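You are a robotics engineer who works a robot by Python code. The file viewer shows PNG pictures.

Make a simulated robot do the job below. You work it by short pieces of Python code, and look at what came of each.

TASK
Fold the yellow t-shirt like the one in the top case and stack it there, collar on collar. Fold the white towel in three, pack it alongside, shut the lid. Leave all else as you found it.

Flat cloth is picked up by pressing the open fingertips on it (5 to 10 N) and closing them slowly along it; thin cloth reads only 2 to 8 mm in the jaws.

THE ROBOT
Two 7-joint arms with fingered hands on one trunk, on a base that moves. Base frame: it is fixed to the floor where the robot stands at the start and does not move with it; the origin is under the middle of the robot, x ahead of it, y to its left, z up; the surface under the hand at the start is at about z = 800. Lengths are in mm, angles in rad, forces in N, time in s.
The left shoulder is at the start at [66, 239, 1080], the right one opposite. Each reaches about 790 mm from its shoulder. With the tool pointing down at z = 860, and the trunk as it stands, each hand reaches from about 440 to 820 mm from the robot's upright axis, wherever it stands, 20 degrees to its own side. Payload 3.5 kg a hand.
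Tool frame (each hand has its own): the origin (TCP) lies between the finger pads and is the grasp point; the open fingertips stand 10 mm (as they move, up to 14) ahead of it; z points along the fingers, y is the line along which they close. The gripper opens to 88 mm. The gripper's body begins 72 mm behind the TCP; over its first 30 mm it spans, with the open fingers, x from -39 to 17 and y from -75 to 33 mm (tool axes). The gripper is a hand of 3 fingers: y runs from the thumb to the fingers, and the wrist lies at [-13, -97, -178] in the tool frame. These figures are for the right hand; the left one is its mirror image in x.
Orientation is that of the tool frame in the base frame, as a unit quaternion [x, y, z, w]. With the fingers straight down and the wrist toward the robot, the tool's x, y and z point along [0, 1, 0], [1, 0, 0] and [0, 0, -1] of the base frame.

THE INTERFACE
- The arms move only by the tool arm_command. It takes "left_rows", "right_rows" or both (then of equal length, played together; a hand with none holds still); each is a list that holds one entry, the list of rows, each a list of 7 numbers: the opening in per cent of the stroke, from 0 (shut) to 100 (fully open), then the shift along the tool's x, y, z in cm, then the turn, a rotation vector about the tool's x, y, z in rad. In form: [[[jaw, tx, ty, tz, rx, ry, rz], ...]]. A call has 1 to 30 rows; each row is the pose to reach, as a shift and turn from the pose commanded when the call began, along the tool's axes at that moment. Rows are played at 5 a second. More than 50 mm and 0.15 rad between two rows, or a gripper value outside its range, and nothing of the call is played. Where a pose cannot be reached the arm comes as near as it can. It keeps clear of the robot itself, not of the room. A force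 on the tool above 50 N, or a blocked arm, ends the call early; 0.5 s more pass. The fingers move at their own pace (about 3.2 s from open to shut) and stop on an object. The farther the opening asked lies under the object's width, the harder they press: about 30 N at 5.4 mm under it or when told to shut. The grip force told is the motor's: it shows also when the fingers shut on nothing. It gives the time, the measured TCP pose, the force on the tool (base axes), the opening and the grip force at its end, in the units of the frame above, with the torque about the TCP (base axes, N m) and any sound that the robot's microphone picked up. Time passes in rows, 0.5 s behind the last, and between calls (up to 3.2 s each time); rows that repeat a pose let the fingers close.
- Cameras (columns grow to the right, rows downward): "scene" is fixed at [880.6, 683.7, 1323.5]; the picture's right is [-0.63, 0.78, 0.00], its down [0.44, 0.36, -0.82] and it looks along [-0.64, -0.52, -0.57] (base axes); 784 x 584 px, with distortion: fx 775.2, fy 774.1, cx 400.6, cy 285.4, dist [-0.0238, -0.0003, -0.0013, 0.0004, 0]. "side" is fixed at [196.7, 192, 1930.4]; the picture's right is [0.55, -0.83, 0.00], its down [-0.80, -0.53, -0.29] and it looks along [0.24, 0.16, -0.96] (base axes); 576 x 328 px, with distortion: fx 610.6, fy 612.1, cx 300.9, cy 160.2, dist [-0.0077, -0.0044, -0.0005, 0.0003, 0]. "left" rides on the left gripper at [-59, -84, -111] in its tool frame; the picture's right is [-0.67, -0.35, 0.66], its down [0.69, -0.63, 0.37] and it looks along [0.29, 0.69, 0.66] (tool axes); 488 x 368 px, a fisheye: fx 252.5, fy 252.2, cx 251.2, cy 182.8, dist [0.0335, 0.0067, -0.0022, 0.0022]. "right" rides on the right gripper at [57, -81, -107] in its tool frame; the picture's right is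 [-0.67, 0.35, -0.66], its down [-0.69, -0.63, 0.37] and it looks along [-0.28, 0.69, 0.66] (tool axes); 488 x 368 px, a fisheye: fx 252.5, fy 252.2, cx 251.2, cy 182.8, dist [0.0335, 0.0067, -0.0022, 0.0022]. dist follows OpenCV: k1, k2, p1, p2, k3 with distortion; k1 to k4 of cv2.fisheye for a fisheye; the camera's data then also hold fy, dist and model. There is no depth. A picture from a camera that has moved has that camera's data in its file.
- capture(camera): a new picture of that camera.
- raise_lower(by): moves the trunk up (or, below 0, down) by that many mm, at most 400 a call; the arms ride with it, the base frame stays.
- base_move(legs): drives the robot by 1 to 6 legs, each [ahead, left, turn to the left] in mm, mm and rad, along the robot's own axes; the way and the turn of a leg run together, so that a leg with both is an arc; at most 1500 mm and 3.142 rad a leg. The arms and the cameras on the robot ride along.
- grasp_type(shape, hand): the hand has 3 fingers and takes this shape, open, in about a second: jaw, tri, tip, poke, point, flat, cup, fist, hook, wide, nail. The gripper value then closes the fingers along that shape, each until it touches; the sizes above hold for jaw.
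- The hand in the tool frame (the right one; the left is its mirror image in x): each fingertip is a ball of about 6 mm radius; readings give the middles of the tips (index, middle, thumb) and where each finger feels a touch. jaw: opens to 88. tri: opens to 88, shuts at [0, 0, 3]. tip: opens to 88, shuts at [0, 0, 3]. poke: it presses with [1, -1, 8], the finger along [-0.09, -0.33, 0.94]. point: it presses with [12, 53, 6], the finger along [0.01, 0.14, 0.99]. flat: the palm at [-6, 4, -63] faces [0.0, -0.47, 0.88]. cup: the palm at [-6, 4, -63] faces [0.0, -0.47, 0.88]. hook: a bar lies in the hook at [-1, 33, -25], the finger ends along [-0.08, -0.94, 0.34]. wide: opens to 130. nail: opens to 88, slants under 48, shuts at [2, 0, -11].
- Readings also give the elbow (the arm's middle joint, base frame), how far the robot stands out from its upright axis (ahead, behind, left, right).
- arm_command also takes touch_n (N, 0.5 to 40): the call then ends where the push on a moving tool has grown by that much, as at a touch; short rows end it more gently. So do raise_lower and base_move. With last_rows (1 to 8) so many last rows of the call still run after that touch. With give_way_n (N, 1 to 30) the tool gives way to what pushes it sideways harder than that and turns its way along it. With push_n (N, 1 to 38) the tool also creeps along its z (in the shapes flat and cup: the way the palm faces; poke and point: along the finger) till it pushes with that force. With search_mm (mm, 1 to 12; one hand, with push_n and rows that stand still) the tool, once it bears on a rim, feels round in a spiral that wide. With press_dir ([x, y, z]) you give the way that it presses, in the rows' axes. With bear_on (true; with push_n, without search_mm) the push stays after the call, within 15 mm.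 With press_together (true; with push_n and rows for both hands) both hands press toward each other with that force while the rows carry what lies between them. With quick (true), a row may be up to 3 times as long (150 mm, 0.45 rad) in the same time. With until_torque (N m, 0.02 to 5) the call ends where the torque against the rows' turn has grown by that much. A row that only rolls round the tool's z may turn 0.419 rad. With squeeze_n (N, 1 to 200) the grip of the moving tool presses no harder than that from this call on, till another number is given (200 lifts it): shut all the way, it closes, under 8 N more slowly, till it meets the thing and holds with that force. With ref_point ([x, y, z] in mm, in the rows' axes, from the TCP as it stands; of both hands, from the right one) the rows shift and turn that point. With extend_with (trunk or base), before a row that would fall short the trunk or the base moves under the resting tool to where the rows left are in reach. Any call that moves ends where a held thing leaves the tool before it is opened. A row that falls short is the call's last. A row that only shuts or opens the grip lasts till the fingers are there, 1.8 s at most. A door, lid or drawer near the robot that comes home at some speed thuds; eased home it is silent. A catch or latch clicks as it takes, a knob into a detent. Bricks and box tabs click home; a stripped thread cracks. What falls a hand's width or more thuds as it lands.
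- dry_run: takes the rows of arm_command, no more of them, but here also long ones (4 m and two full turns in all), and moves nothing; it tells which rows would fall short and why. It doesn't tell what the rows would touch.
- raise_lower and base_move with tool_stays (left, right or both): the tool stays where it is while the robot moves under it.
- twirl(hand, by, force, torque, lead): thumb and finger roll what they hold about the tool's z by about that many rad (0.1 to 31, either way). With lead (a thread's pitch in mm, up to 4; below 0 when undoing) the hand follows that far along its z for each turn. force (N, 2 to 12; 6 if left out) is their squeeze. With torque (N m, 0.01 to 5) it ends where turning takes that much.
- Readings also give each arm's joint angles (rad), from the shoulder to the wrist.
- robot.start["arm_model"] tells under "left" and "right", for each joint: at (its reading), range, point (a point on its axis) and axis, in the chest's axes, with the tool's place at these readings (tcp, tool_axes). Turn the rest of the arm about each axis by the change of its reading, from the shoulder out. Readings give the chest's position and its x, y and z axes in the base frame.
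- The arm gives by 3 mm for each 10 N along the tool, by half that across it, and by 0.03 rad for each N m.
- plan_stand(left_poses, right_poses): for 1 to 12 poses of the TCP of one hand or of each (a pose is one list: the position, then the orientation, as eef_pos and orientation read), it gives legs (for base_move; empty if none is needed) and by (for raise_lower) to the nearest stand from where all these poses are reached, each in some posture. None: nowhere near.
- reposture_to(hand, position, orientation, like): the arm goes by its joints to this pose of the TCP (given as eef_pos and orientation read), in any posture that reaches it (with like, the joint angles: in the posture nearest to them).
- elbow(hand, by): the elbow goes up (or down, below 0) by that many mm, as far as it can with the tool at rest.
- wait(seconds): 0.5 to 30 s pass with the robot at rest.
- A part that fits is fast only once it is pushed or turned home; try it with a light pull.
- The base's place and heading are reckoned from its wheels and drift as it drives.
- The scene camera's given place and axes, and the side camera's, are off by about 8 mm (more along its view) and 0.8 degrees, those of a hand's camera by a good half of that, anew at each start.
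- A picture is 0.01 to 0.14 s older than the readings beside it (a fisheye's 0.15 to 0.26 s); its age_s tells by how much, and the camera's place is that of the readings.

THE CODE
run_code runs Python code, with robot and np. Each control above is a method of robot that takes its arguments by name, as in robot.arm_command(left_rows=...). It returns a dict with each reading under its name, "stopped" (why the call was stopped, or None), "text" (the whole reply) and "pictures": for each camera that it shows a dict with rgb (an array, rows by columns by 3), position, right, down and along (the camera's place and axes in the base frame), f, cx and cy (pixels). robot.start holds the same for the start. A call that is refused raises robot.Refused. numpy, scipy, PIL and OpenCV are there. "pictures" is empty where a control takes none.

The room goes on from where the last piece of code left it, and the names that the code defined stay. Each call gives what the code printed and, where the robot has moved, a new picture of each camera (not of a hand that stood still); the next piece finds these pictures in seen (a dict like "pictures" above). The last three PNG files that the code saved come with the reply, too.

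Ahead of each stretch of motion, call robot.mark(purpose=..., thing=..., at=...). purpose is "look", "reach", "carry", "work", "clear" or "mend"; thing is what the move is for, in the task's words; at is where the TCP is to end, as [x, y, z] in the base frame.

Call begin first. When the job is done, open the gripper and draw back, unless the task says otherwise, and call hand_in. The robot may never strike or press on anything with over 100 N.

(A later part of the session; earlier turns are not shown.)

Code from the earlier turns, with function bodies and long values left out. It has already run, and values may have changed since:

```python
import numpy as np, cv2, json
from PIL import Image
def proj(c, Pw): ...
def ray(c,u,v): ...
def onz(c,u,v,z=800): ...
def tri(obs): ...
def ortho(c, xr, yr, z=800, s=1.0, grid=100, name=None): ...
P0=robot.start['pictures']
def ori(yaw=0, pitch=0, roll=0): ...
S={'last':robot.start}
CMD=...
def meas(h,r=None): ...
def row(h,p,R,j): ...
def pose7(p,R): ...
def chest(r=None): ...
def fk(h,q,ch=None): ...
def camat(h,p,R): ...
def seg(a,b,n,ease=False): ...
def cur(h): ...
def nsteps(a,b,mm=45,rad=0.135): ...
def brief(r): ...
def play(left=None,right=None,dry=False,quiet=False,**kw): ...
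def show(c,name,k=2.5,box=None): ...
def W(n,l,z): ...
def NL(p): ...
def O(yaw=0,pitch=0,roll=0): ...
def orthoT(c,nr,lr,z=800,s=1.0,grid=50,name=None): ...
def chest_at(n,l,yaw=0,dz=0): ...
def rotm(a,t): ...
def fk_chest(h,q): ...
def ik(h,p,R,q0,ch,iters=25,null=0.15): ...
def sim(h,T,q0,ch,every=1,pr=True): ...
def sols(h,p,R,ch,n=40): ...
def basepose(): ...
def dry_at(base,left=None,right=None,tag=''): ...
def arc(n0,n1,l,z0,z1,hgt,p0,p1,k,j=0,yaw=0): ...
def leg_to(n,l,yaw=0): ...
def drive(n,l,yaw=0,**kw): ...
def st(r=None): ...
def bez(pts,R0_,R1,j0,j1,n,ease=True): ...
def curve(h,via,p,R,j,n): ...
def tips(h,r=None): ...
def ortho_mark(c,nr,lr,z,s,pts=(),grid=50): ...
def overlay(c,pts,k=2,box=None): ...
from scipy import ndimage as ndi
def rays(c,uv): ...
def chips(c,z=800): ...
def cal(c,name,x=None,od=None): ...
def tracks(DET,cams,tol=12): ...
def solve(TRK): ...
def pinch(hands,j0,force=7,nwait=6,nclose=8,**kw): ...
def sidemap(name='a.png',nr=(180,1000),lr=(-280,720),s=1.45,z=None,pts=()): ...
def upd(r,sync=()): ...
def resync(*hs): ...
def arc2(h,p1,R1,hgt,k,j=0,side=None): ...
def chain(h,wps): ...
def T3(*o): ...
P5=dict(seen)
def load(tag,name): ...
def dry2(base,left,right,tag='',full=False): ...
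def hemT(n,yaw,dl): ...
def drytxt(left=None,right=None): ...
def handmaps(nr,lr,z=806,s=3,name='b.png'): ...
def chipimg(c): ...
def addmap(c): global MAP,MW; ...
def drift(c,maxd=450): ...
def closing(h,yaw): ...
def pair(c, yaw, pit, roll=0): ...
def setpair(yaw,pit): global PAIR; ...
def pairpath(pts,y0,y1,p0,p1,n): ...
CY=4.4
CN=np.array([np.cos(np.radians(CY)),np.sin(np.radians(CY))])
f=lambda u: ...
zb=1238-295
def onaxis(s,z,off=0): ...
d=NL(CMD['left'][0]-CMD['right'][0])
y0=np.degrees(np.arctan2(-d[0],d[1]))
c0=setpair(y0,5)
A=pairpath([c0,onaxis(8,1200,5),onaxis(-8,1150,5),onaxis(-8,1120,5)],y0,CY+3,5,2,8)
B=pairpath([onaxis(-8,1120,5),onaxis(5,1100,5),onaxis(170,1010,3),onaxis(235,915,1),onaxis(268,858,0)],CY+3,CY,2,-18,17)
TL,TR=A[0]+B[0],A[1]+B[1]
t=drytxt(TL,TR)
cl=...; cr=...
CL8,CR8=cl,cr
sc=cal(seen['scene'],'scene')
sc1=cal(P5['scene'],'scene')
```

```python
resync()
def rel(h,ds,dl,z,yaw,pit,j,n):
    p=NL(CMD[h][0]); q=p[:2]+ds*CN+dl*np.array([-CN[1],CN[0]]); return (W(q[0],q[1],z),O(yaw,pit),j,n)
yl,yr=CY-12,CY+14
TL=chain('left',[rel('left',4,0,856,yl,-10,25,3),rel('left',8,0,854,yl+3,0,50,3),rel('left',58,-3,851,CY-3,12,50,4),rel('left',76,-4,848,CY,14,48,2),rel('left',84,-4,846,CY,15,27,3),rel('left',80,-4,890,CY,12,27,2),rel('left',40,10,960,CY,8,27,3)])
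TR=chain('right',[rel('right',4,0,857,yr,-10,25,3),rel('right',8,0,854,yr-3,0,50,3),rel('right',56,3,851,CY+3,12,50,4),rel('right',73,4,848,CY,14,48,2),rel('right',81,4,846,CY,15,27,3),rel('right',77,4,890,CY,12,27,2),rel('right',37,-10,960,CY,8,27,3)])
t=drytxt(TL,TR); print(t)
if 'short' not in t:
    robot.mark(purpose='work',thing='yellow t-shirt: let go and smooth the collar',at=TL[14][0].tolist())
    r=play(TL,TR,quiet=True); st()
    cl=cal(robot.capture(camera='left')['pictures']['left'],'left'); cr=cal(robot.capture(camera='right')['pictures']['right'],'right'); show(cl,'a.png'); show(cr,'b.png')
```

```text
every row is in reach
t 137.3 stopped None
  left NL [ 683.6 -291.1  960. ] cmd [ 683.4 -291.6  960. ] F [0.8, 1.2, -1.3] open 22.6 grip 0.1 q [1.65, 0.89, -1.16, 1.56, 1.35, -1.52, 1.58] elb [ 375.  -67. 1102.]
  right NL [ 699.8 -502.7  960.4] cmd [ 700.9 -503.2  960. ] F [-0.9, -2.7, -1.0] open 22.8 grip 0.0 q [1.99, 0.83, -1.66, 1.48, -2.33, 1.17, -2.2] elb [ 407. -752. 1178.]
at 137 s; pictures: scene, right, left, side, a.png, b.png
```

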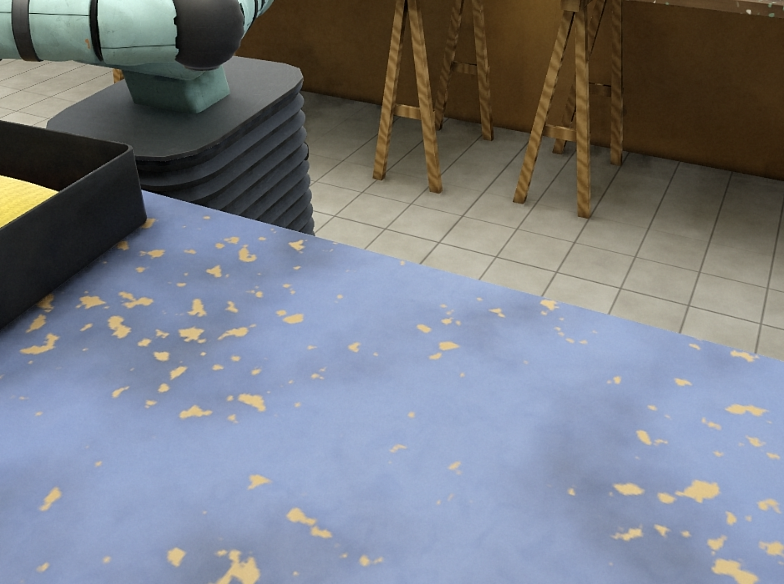

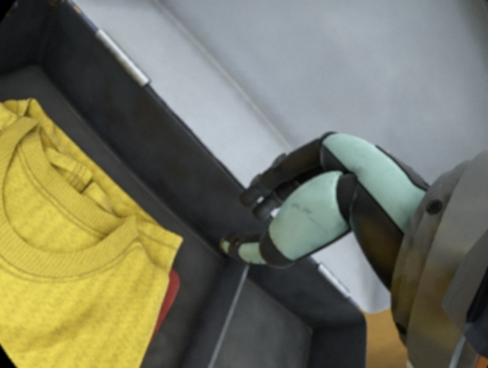

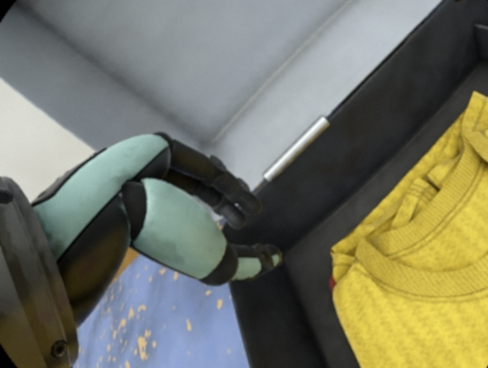

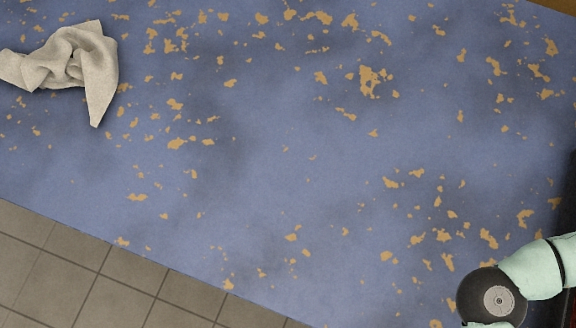

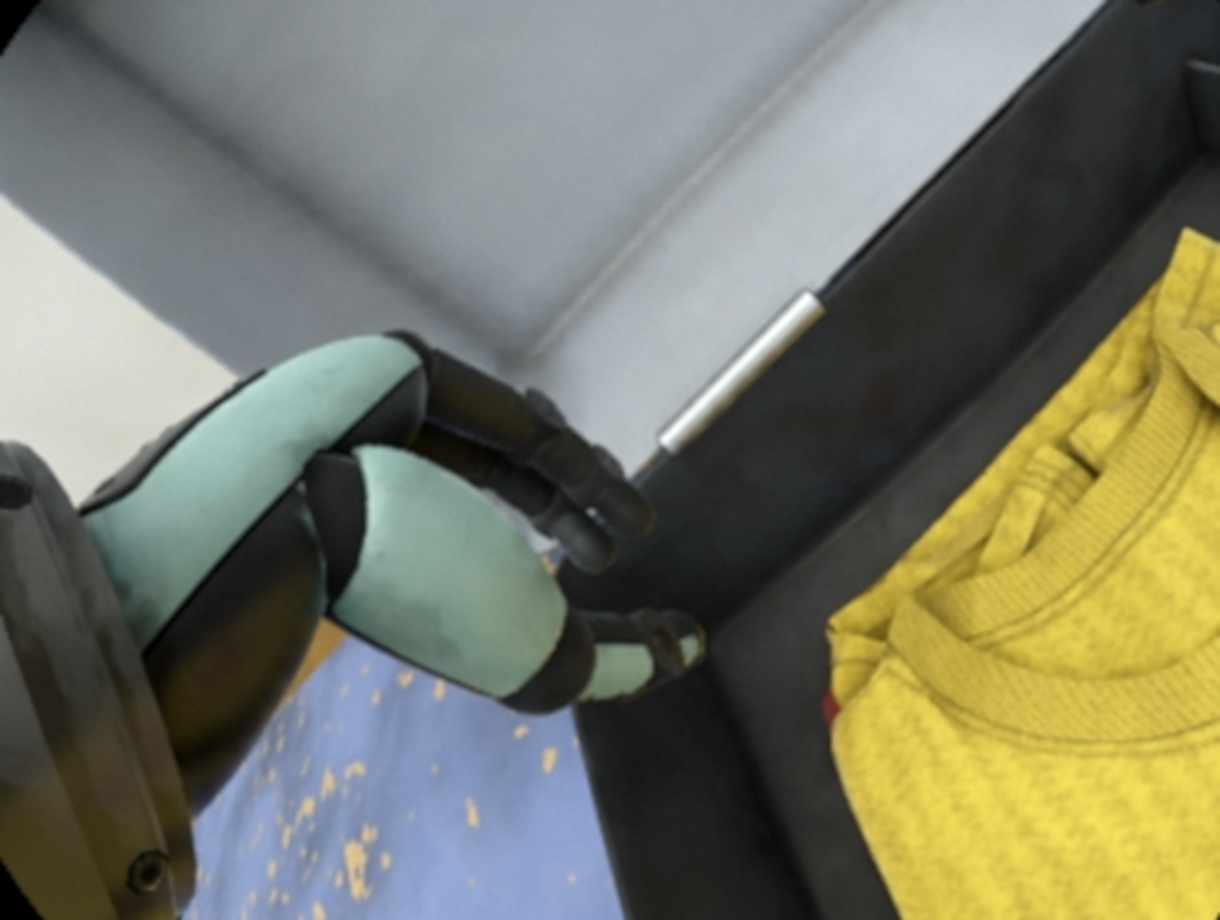

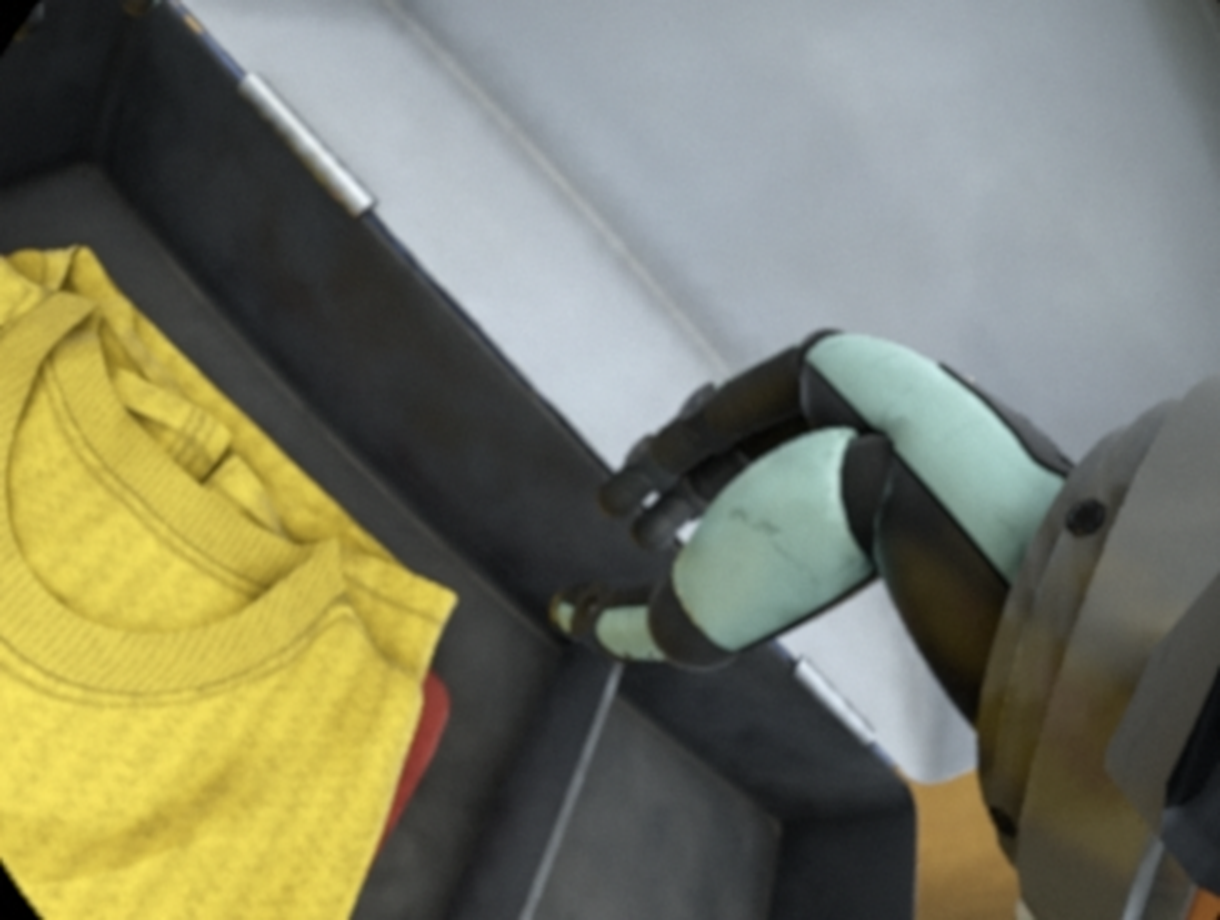

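```python
CL9,CR9=cl,cr
print('tipL',T3((cl,f(910),f(597)),(cr,f(60),f(292))),'tipR',T3((cl,f(1158),f(318)),(cr,f(336),f(538))))
print('hemL',T3((cl,f(830),f(622)),(cr,f(80),f(246))),'hemR',T3((cl,f(1185),f(228)),(cr,f(458),f(597))))
a=orthoT(cl,(520,800),(-600,-220),835,1.9,50); b=orthoT(cr,(520,800),(-600,-220),835,1.9,50)
Image.fromarray(np.hstack([a,b])).save('a.png')
sc=cal(seen['scene'],'scene'); print(NL(onz(sc,58,191,843)).round())
```

```text
tipL (array([ 678., -329.,  875.]), array([3.3, 3.3])) tipR (array([ 704., -453.,  864.]), array([1., 1.]))
hemL (array([ 711., -290.,  841.]), array([0.5, 0.5])) hemR (array([ 739., -507.,  841.]), array([0.1, 0.1]))
[ 376. -344.  843.]
at 137 s; pictures: a.png
```

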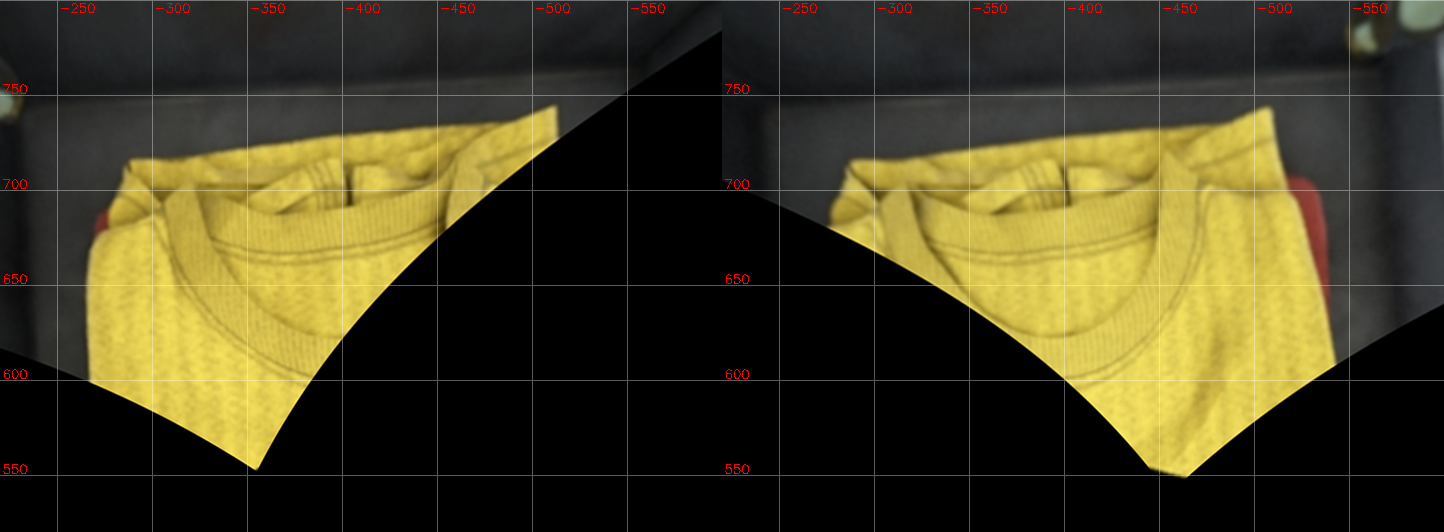

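```python
def sweep(ca,cb,nr,lr,zs,s=2,win=7):
    best=None; costs=[]; ims=[]
    for z in zs:
        A=orthoT(ca,nr,lr,z,s,0); B=orthoT(cb,nr,lr,z,s,0); ok=(A.sum(2)>0)&(B.sum(2)>0)
        a=A.astype(np.float32).mean(2); b=B.astype(np.float32).mean(2); G=lambda x:cv2.GaussianBlur(x,(0,0),win*s/2)
        a=a-G(a); b=b-G(b); ncc=G(a*b)/np.sqrt(G(a*a)*G(b*b)+1e-3); ncc[~ndi.binary_erosion(ok,iterations=8)]=-1
        costs.append(ncc); ims.append(((A.astype(int)+B)//2).astype(np.uint8))
    costs=np.array(costs); k=costs.argmax(0); Z=np.array(zs)[k]; Q=costs.max(0)
    im=np.take_along_axis(np.array(ims),k[None,:,:,None],0)[0]
    return Z,Q,im
nr=(570,770); lr=(-540,-260); s=4
Z,Q,im=sweep(cl,cr,nr,lr,list(range(806,890,2)),s,5)
im=im.copy()
for n in range(580,770,15):
    for l in range(-530,-260,15):
        i,j=int((nr[1]-n)*s),int((lr[1]-l)*s)
        if Q[i,j]>0.6: cv2.putText(im,str(Z[i,j]-800),(j-10,i+4),0,0.45,(0,0,255),1)
for n in range(600,770,50): cv2.putText(im,str(n),(0,int((nr[1]-n)*s)),0,0.5,(255,0,0),1)
for l in range(-500,-260,50): cv2.putText(im,str(l),(int((lr[1]-l)*s),12),0,0.5,(255,0,0),1)
Image.fromarray(im).save('a.png')
```

```text
at 137 s; pictures: a.png
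```

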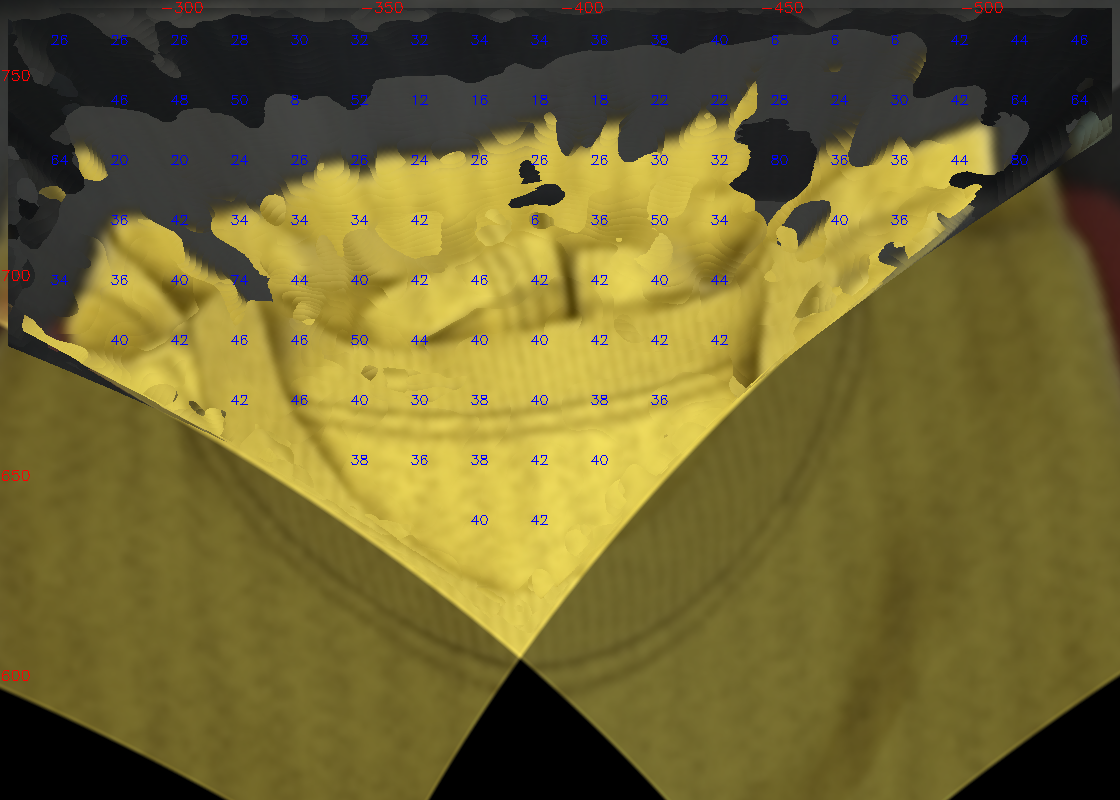

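```python
def avg(name,k=5):
    ps=[robot.capture(camera=name)['pictures'][name] for _ in range(k)]; c=cal(ps[0],name); c['rgb']=np.mean([p['rgb'] for p in ps],0).astype(np.uint8); return c
cl,cr=avg('left'),avg('right')
def crop(c,box,k=8,gain=1.0):
    im=c['rgb'][box[1]:box[3],box[0]:box[2]].astype(np.float32); im=cv2.resize(im,None,fx=k,fy=k,interpolation=cv2.INTER_CUBIC)
    im=np.clip(im+gain*(im-cv2.GaussianBlur(im,(0,0),k*3)),0,255).astype(np.uint8).copy()
    for u in range((box[0]//20+1)*20,box[2],20): cv2.putText(im,str(u),(int((u-box[0]+.5)*k),12),0,0.4,(255,0,0),1); cv2.line(im,(int((u-box[0]+.5)*k),0),(int((u-box[0]+.5)*k),20),(255,0,0),1)
    for v in range((box[1]//20+1)*20,box[3],20): cv2.putText(im,str(v),(0,int((v-box[1]+.5)*k)),0,0.4,(255,0,0),1); cv2.line(im,(0,int((v-box[1]+.5)*k)),(20,int((v-box[1]+.5)*k)),(255,0,0),1)
    return im
Image.fromarray(np.hstack([crop(cl,(320,210,410,310)),crop(cr,(0,85,90,185))])).save('a.png')
Image.fromarray(np.hstack([crop(cl,(398,80,488,180)),crop(cr,(100,190,190,290))])).save('b.png')
```

```text
at 137 s; pictures: a.png, b.png
```

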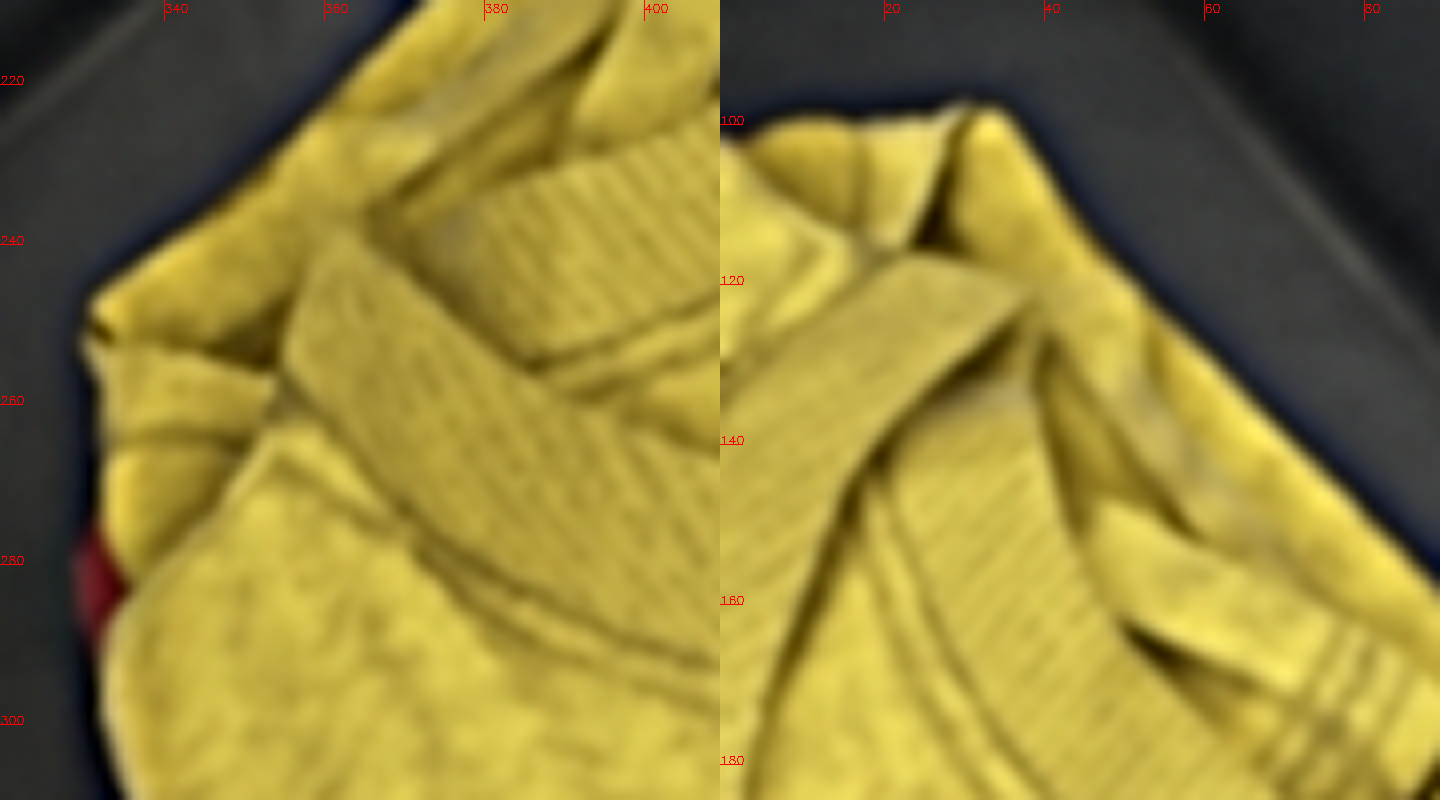

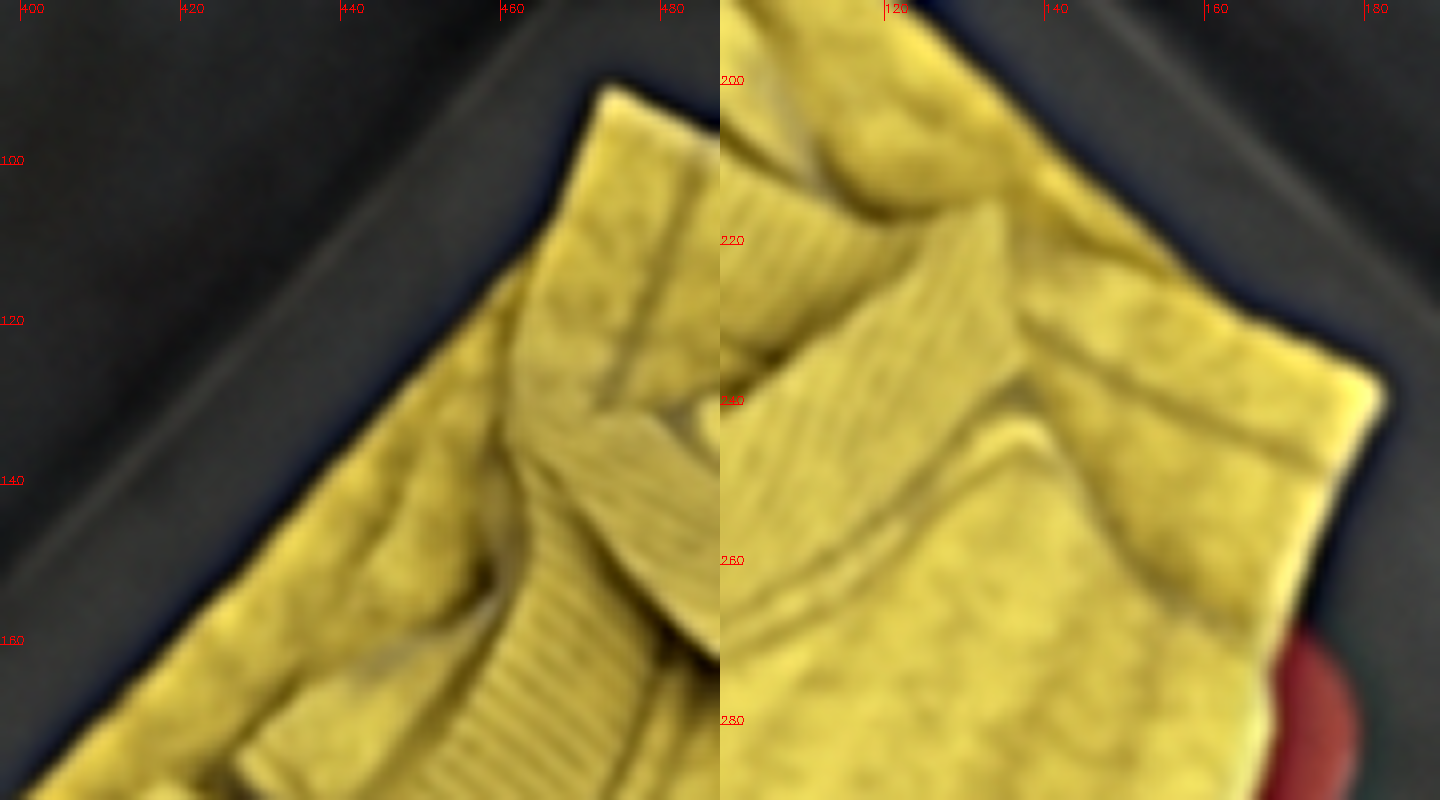

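```python
a=lambda x,y:(320+x/8-.5,210+y/8-.5); b=lambda x,y:((x-720)/8-.5,85+y/8-.5)
print('L tip',T3((cl,*a(340,218)),(cr,*b(1035,292))),'L band base',T3((cl,*a(280,365)),(cr,*b(905,250))),'L neck pt',T3((cl,*a(278,450)),(cr,*b(830,255))),'cross',T3((cl,*a(530,368)),(cr,*b(885,445))))
a=lambda x,y:(398+x/8-.5,80+y/8-.5); b=lambda x,y:(100+(x-720)/8-.5,190+y/8-.5)
print('R tip',T3((cl,*a(512,438)),(cr,*b(1002,203))),'R band base',T3((cl,*a(650,418)),(cr,*b(1022,355))),'stitch',T3((cl,*a(700,160)),(cr,*b(1325,475))),'flap corner',T3((cl,*a(500,595)),(cr,*b(825,192))))
print('red R shoulder',NL(onz(cr,*b(1345,660),818)).round())
print('red tips',T3((CL8,f(588),f(357)),(CR8,f(475),f(120))),NL(onz(CL8,f(830),f(72),811)).round(),'red scoop',NL(onz(CL8,f(745),f(225),812)).round())
```

```text
L tip (array([ 699., -323.,  847.]), array([0.1, 0.1])) L band base (array([ 689., -308.,  843.]), array([0.3, 0.3])) L neck pt (array([ 682., -302.,  841.]), array([0.2, 0.2])) cross (array([ 671., -332.,  846.]), array([0.6, 0.6]))
R tip (array([ 711., -454.,  850.]), array([1.1, 1.1])) R band base (array([ 701., -468.,  846.]), array([0.4, 0.4])) stitch (array([ 726., -508.,  836.]), array([0.1, 0.1])) flap corner (array([ 698., -439.,  847.]), array([0.3, 0.3]))
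red R shoulder [ 717. -531.  818.]
red tips (array([ 733., -327.,  810.]), array([0.4, 0.4])) [ 744. -473.  811.] red scoop [ 721. -399.  812.]
at 137 s; pictures: none, as the robot has not moved
```

```python
resync()
TL=curve('left',[W(657,-297,900)],W(657,-297,843),O(CY-5,0),27,5); TR=curve('right',[W(673,-484,900)],W(673,-484,844),O(CY+5,0),27,5)
TL+=seg(TL[-1],(W(689,-299,841),O(CY-5,0),27),7); TR+=seg(TR[-1],(W(704,-498,841),O(CY+5,0),27),7)
t=drytxt(TL,TR); print(t)
if 'short' not in t:
    robot.mark(purpose='work',thing='yellow t-shirt: slide the collar onto the red collar',at=W(689,-299,841).tolist())
    r=play(TL,TR,quiet=True); st()
    cl,cr=avg('left',2),avg('right',2)
    Image.fromarray(np.hstack([orthoT(cl,(520,800),(-600,-220),842,1.9,50),orthoT(cr,(520,800),(-600,-220),842,1.9,50)])).save('a.png')
    show(robot.capture(camera='scene')['pictures']['scene'],'c.png',5,(0,110,160,260))
```

```text
every row is in reach
t 140.2 stopped None
  left NL [ 688.3 -298.9  842.4] cmd [ 689. -299.  841.] F [-0.4, -0.3, -0.6] open 24.4 grip 9.2 q [1.49, 0.76, -1.19, 1.37, 1.28, -1.32, 1.36] elb [ 382.  -87. 1043.]
  right NL [ 703.5 -499.1  842.6] cmd [ 704. -498.  841.] F [-4.4, -1.2, 3.3] open 23.0 grip 0.0 q [1.79, 0.7, -1.67, 1.28, -2.24, 0.99, -2.31] elb [ 424. -732. 1110.]
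at 141 s; pictures: scene, right, left, side, a.png, c.png
```

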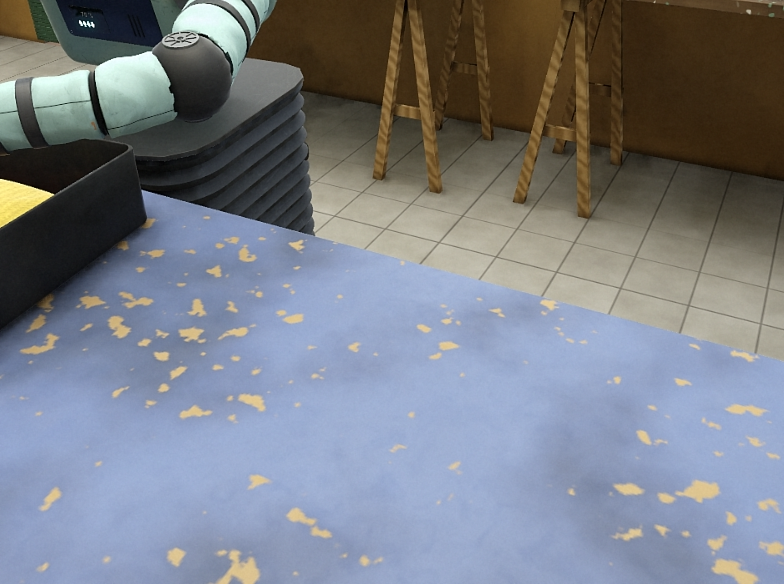

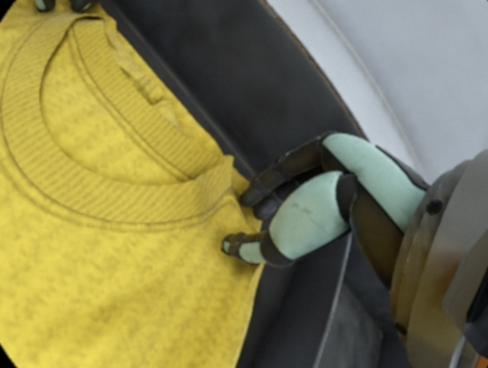

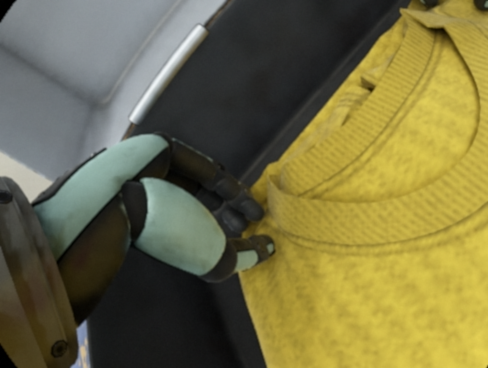

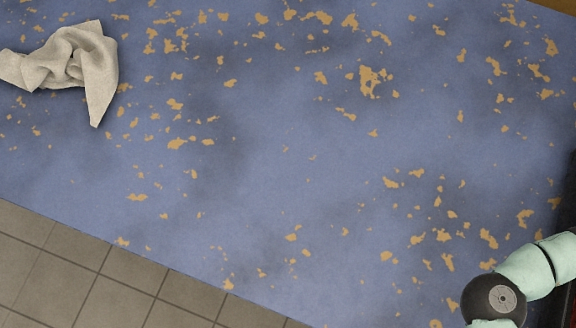

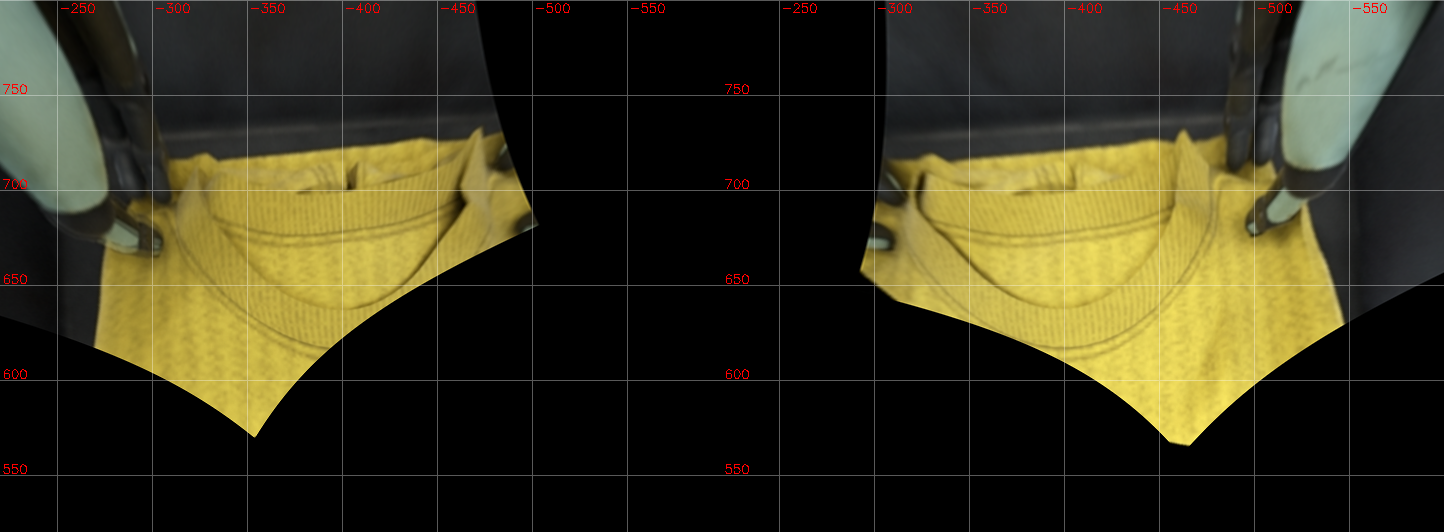

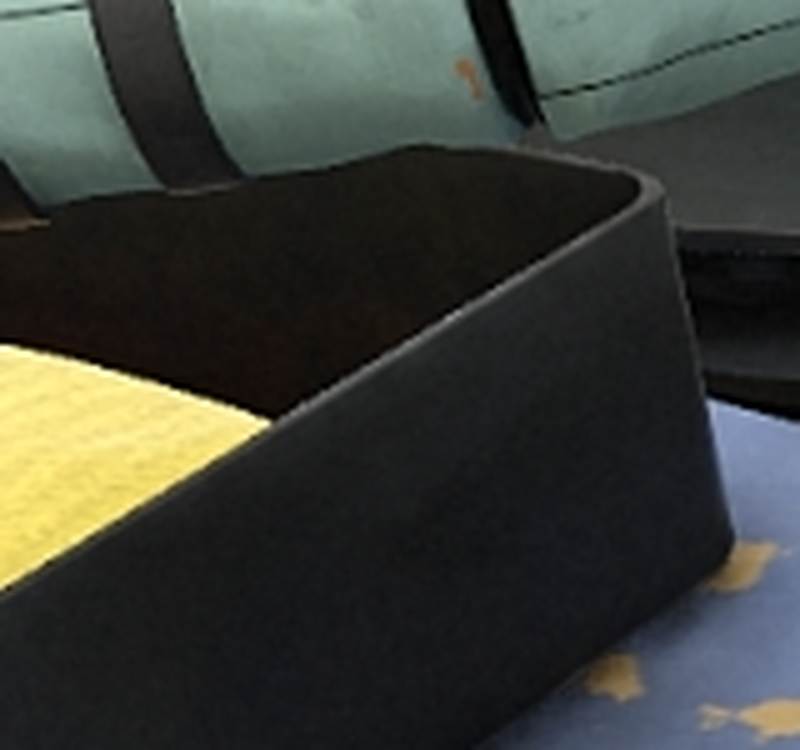

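```python
pl=NL(CMD['left'][0]); pr=NL(CMD['right'][0])
TL=chain('left',[(W(pl[0]+3,pl[1],843.5),O(CY-5,9),27,2),(W(pl[0]+15,pl[1]+1,842.5),O(CY-5,10),27,3),(W(pl[0]+14,pl[1],875),O(CY-5,8),27,1)])
TR=chain('right',[(W(pr[0]+3,pr[1],844),O(CY+5,9),27,2),(W(pr[0]+15,pr[1]-1,843),O(CY+5,10),27,3),(W(pr[0]+14,pr[1],875),O(CY+5,8),27,1)])
TL+=bez([TL[-1][0],W(690,-295,1000),W(470,-270,1030)],TL[-1][1],O(0,0),27,50,10); TR+=bez([TR[-1][0],W(700,-505,1000),W(480,-560,1030)],TR[-1][1],O(0,0),27,50,10)
t=drytxt(TL,TR); print(t)
if 'short' not in t:
    robot.mark(purpose='clear',thing='yellow t-shirt',at=W(470,-270,1030).tolist())
    r=play(TL,TR,quiet=True); st()
    cl,cr=avg('left',3),avg('right',3); CL10,CR10=cl,cr
    Image.fromarray(np.hstack([orthoT(cl,(320,800),(-620,-220),842,1.8,50),orthoT(cr,(320,800),(-620,-220),842,1.8,50)])).save('a.png')
    show(cl,'b.png'); show(cr,'c.png')
```

```text
every row is in reach
t 144.9 stopped None
  left NL [ 470.4 -269.9 1029.5] cmd [ 470. -270. 1030.] F [0.3, 0.4, -1.8] open 43.2 grip 0.2 q [1.86, 1.35, -1.13, 2.32, 1.92, -1.8, 1.94] elb [ 287.   18. 1183.]
  right NL [ 479.8 -559.3 1029.5] cmd [ 480. -560. 1030.] F [-1.4, 0.0, 0.8] open 42.2 grip 0.0 q [2.32, 1.27, -1.64, 2.3, -2.2, 1.59, -2.02] elb [ 316. -848. 1256.]
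at 145 s; pictures: scene, right, left, side, a.png, b.png, c.png
```

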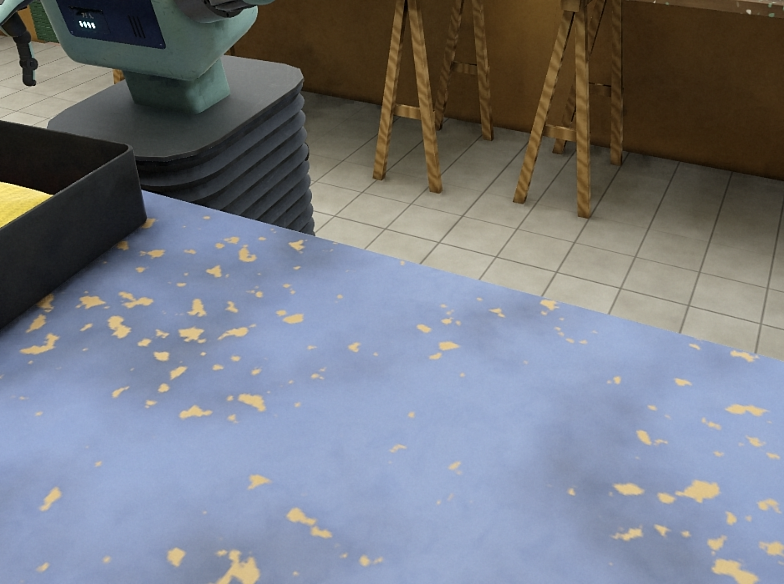

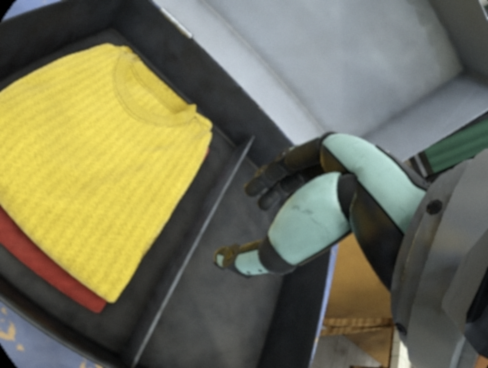

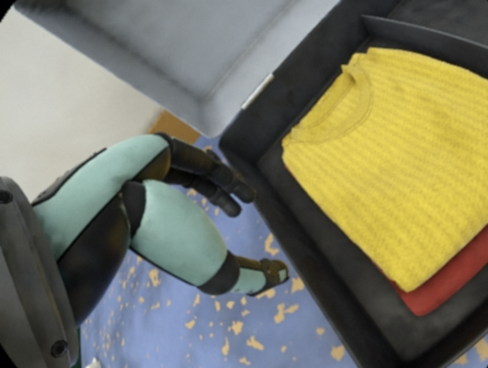

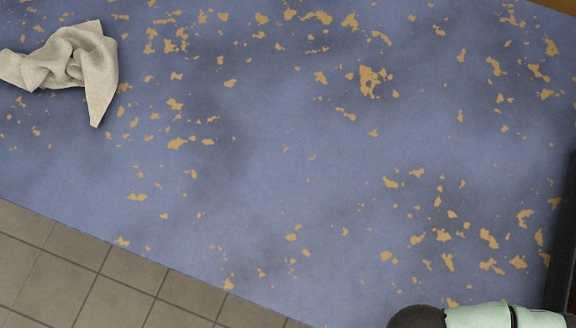

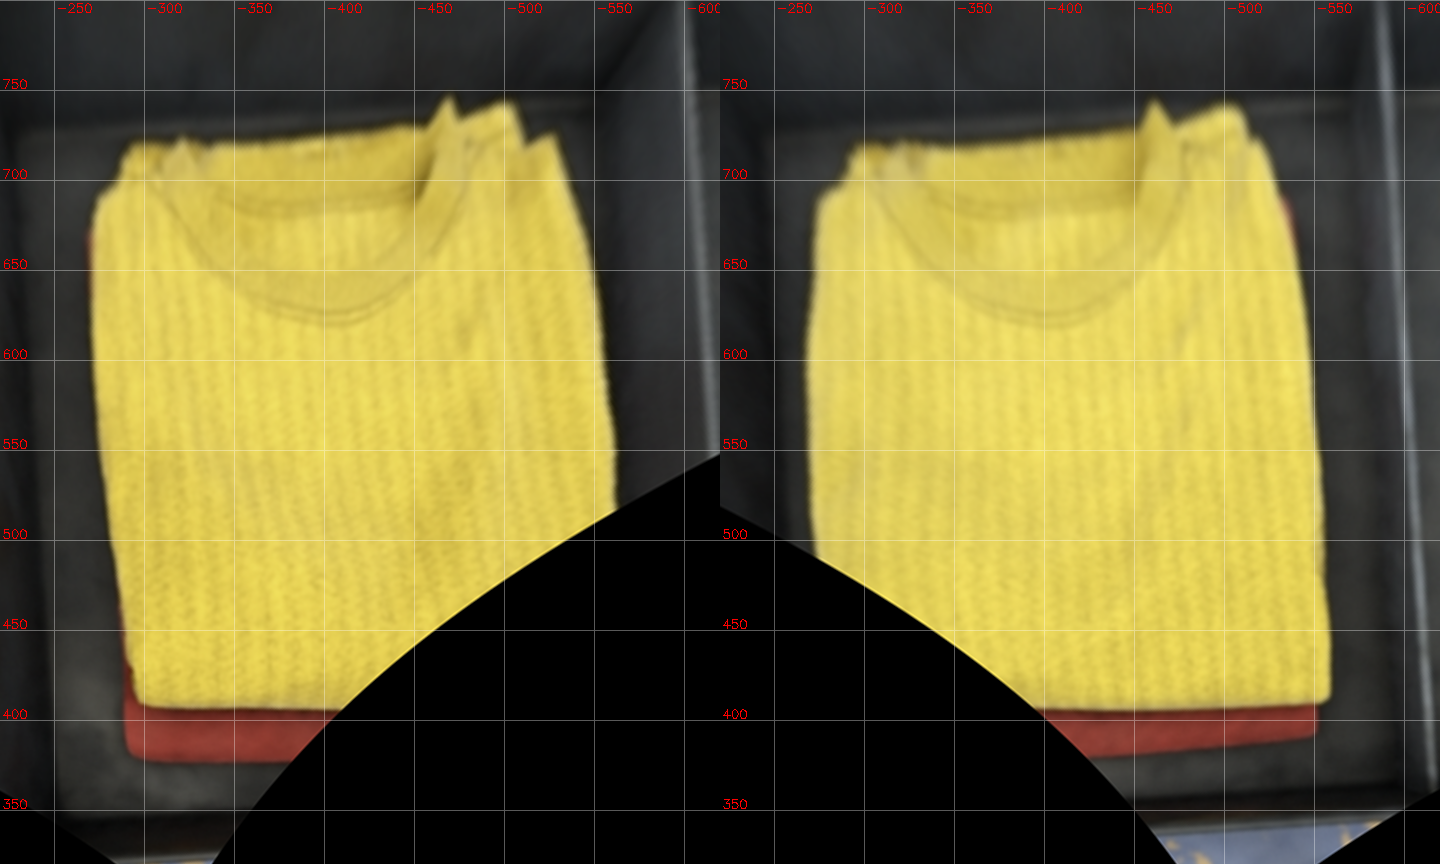

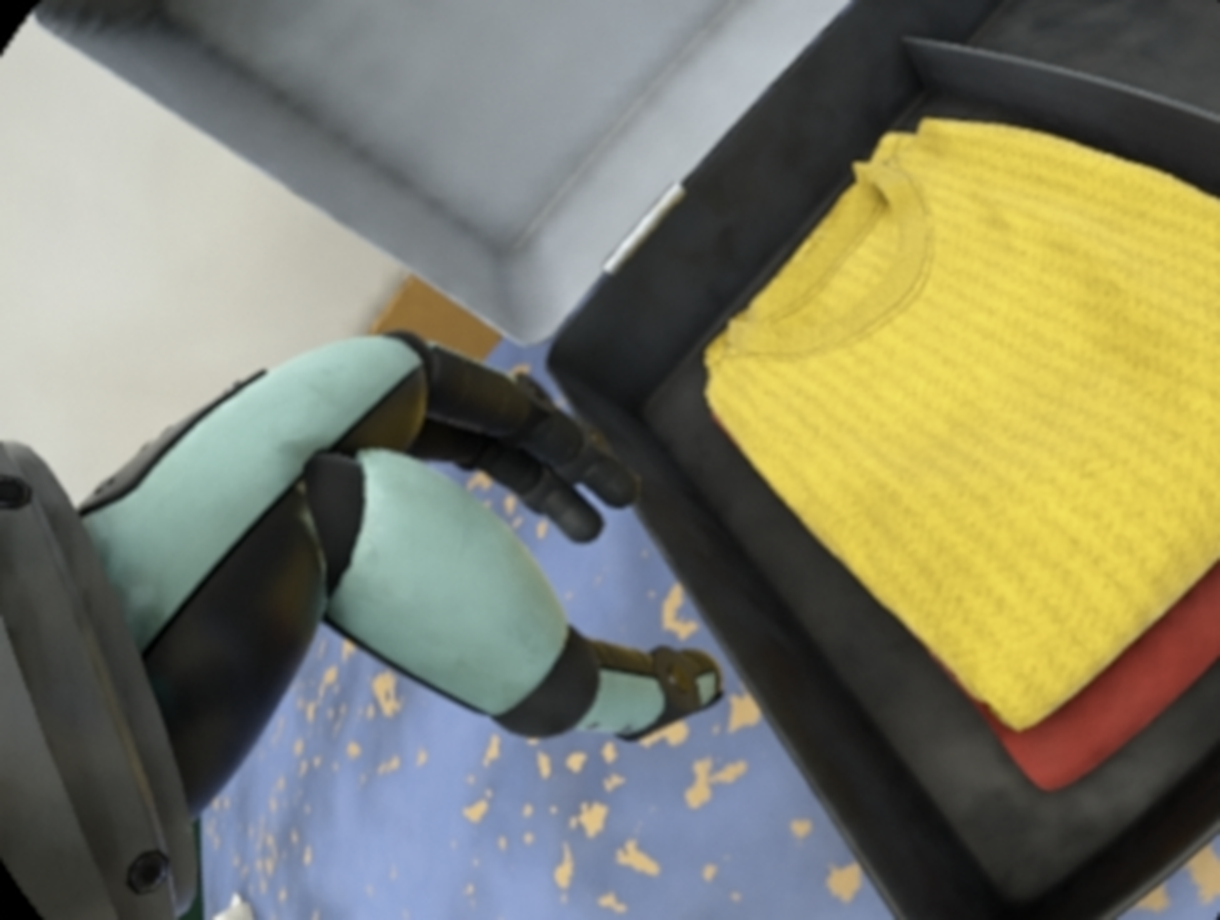

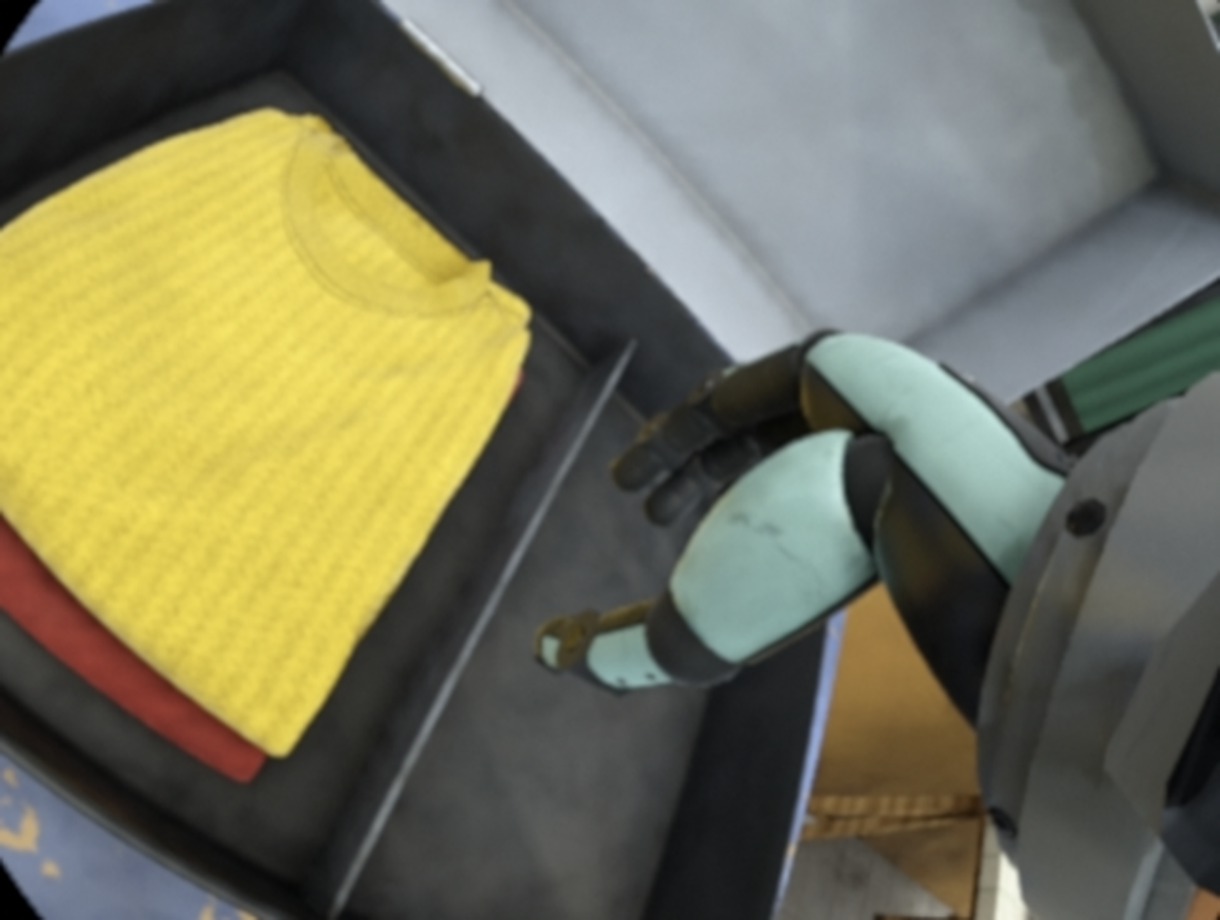

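```python
cs=avg('side',8); CS_T=cs
Image.fromarray(crop(cs,(0,5,140,140),9,0.6)).save('a.png')
orthoT(cs,(400,720),(630,1000),812,3.5,50,'b.png')
Image.fromarray(np.hstack([crop(cal(P0['left'],'left'),(110,300,210,368),7,0.6),crop(load('072','left'),(70,300,170,368),7,0.6)])).save('c.png')
```

```text
at 145 s; pictures: a.png, b.png, c.png
```

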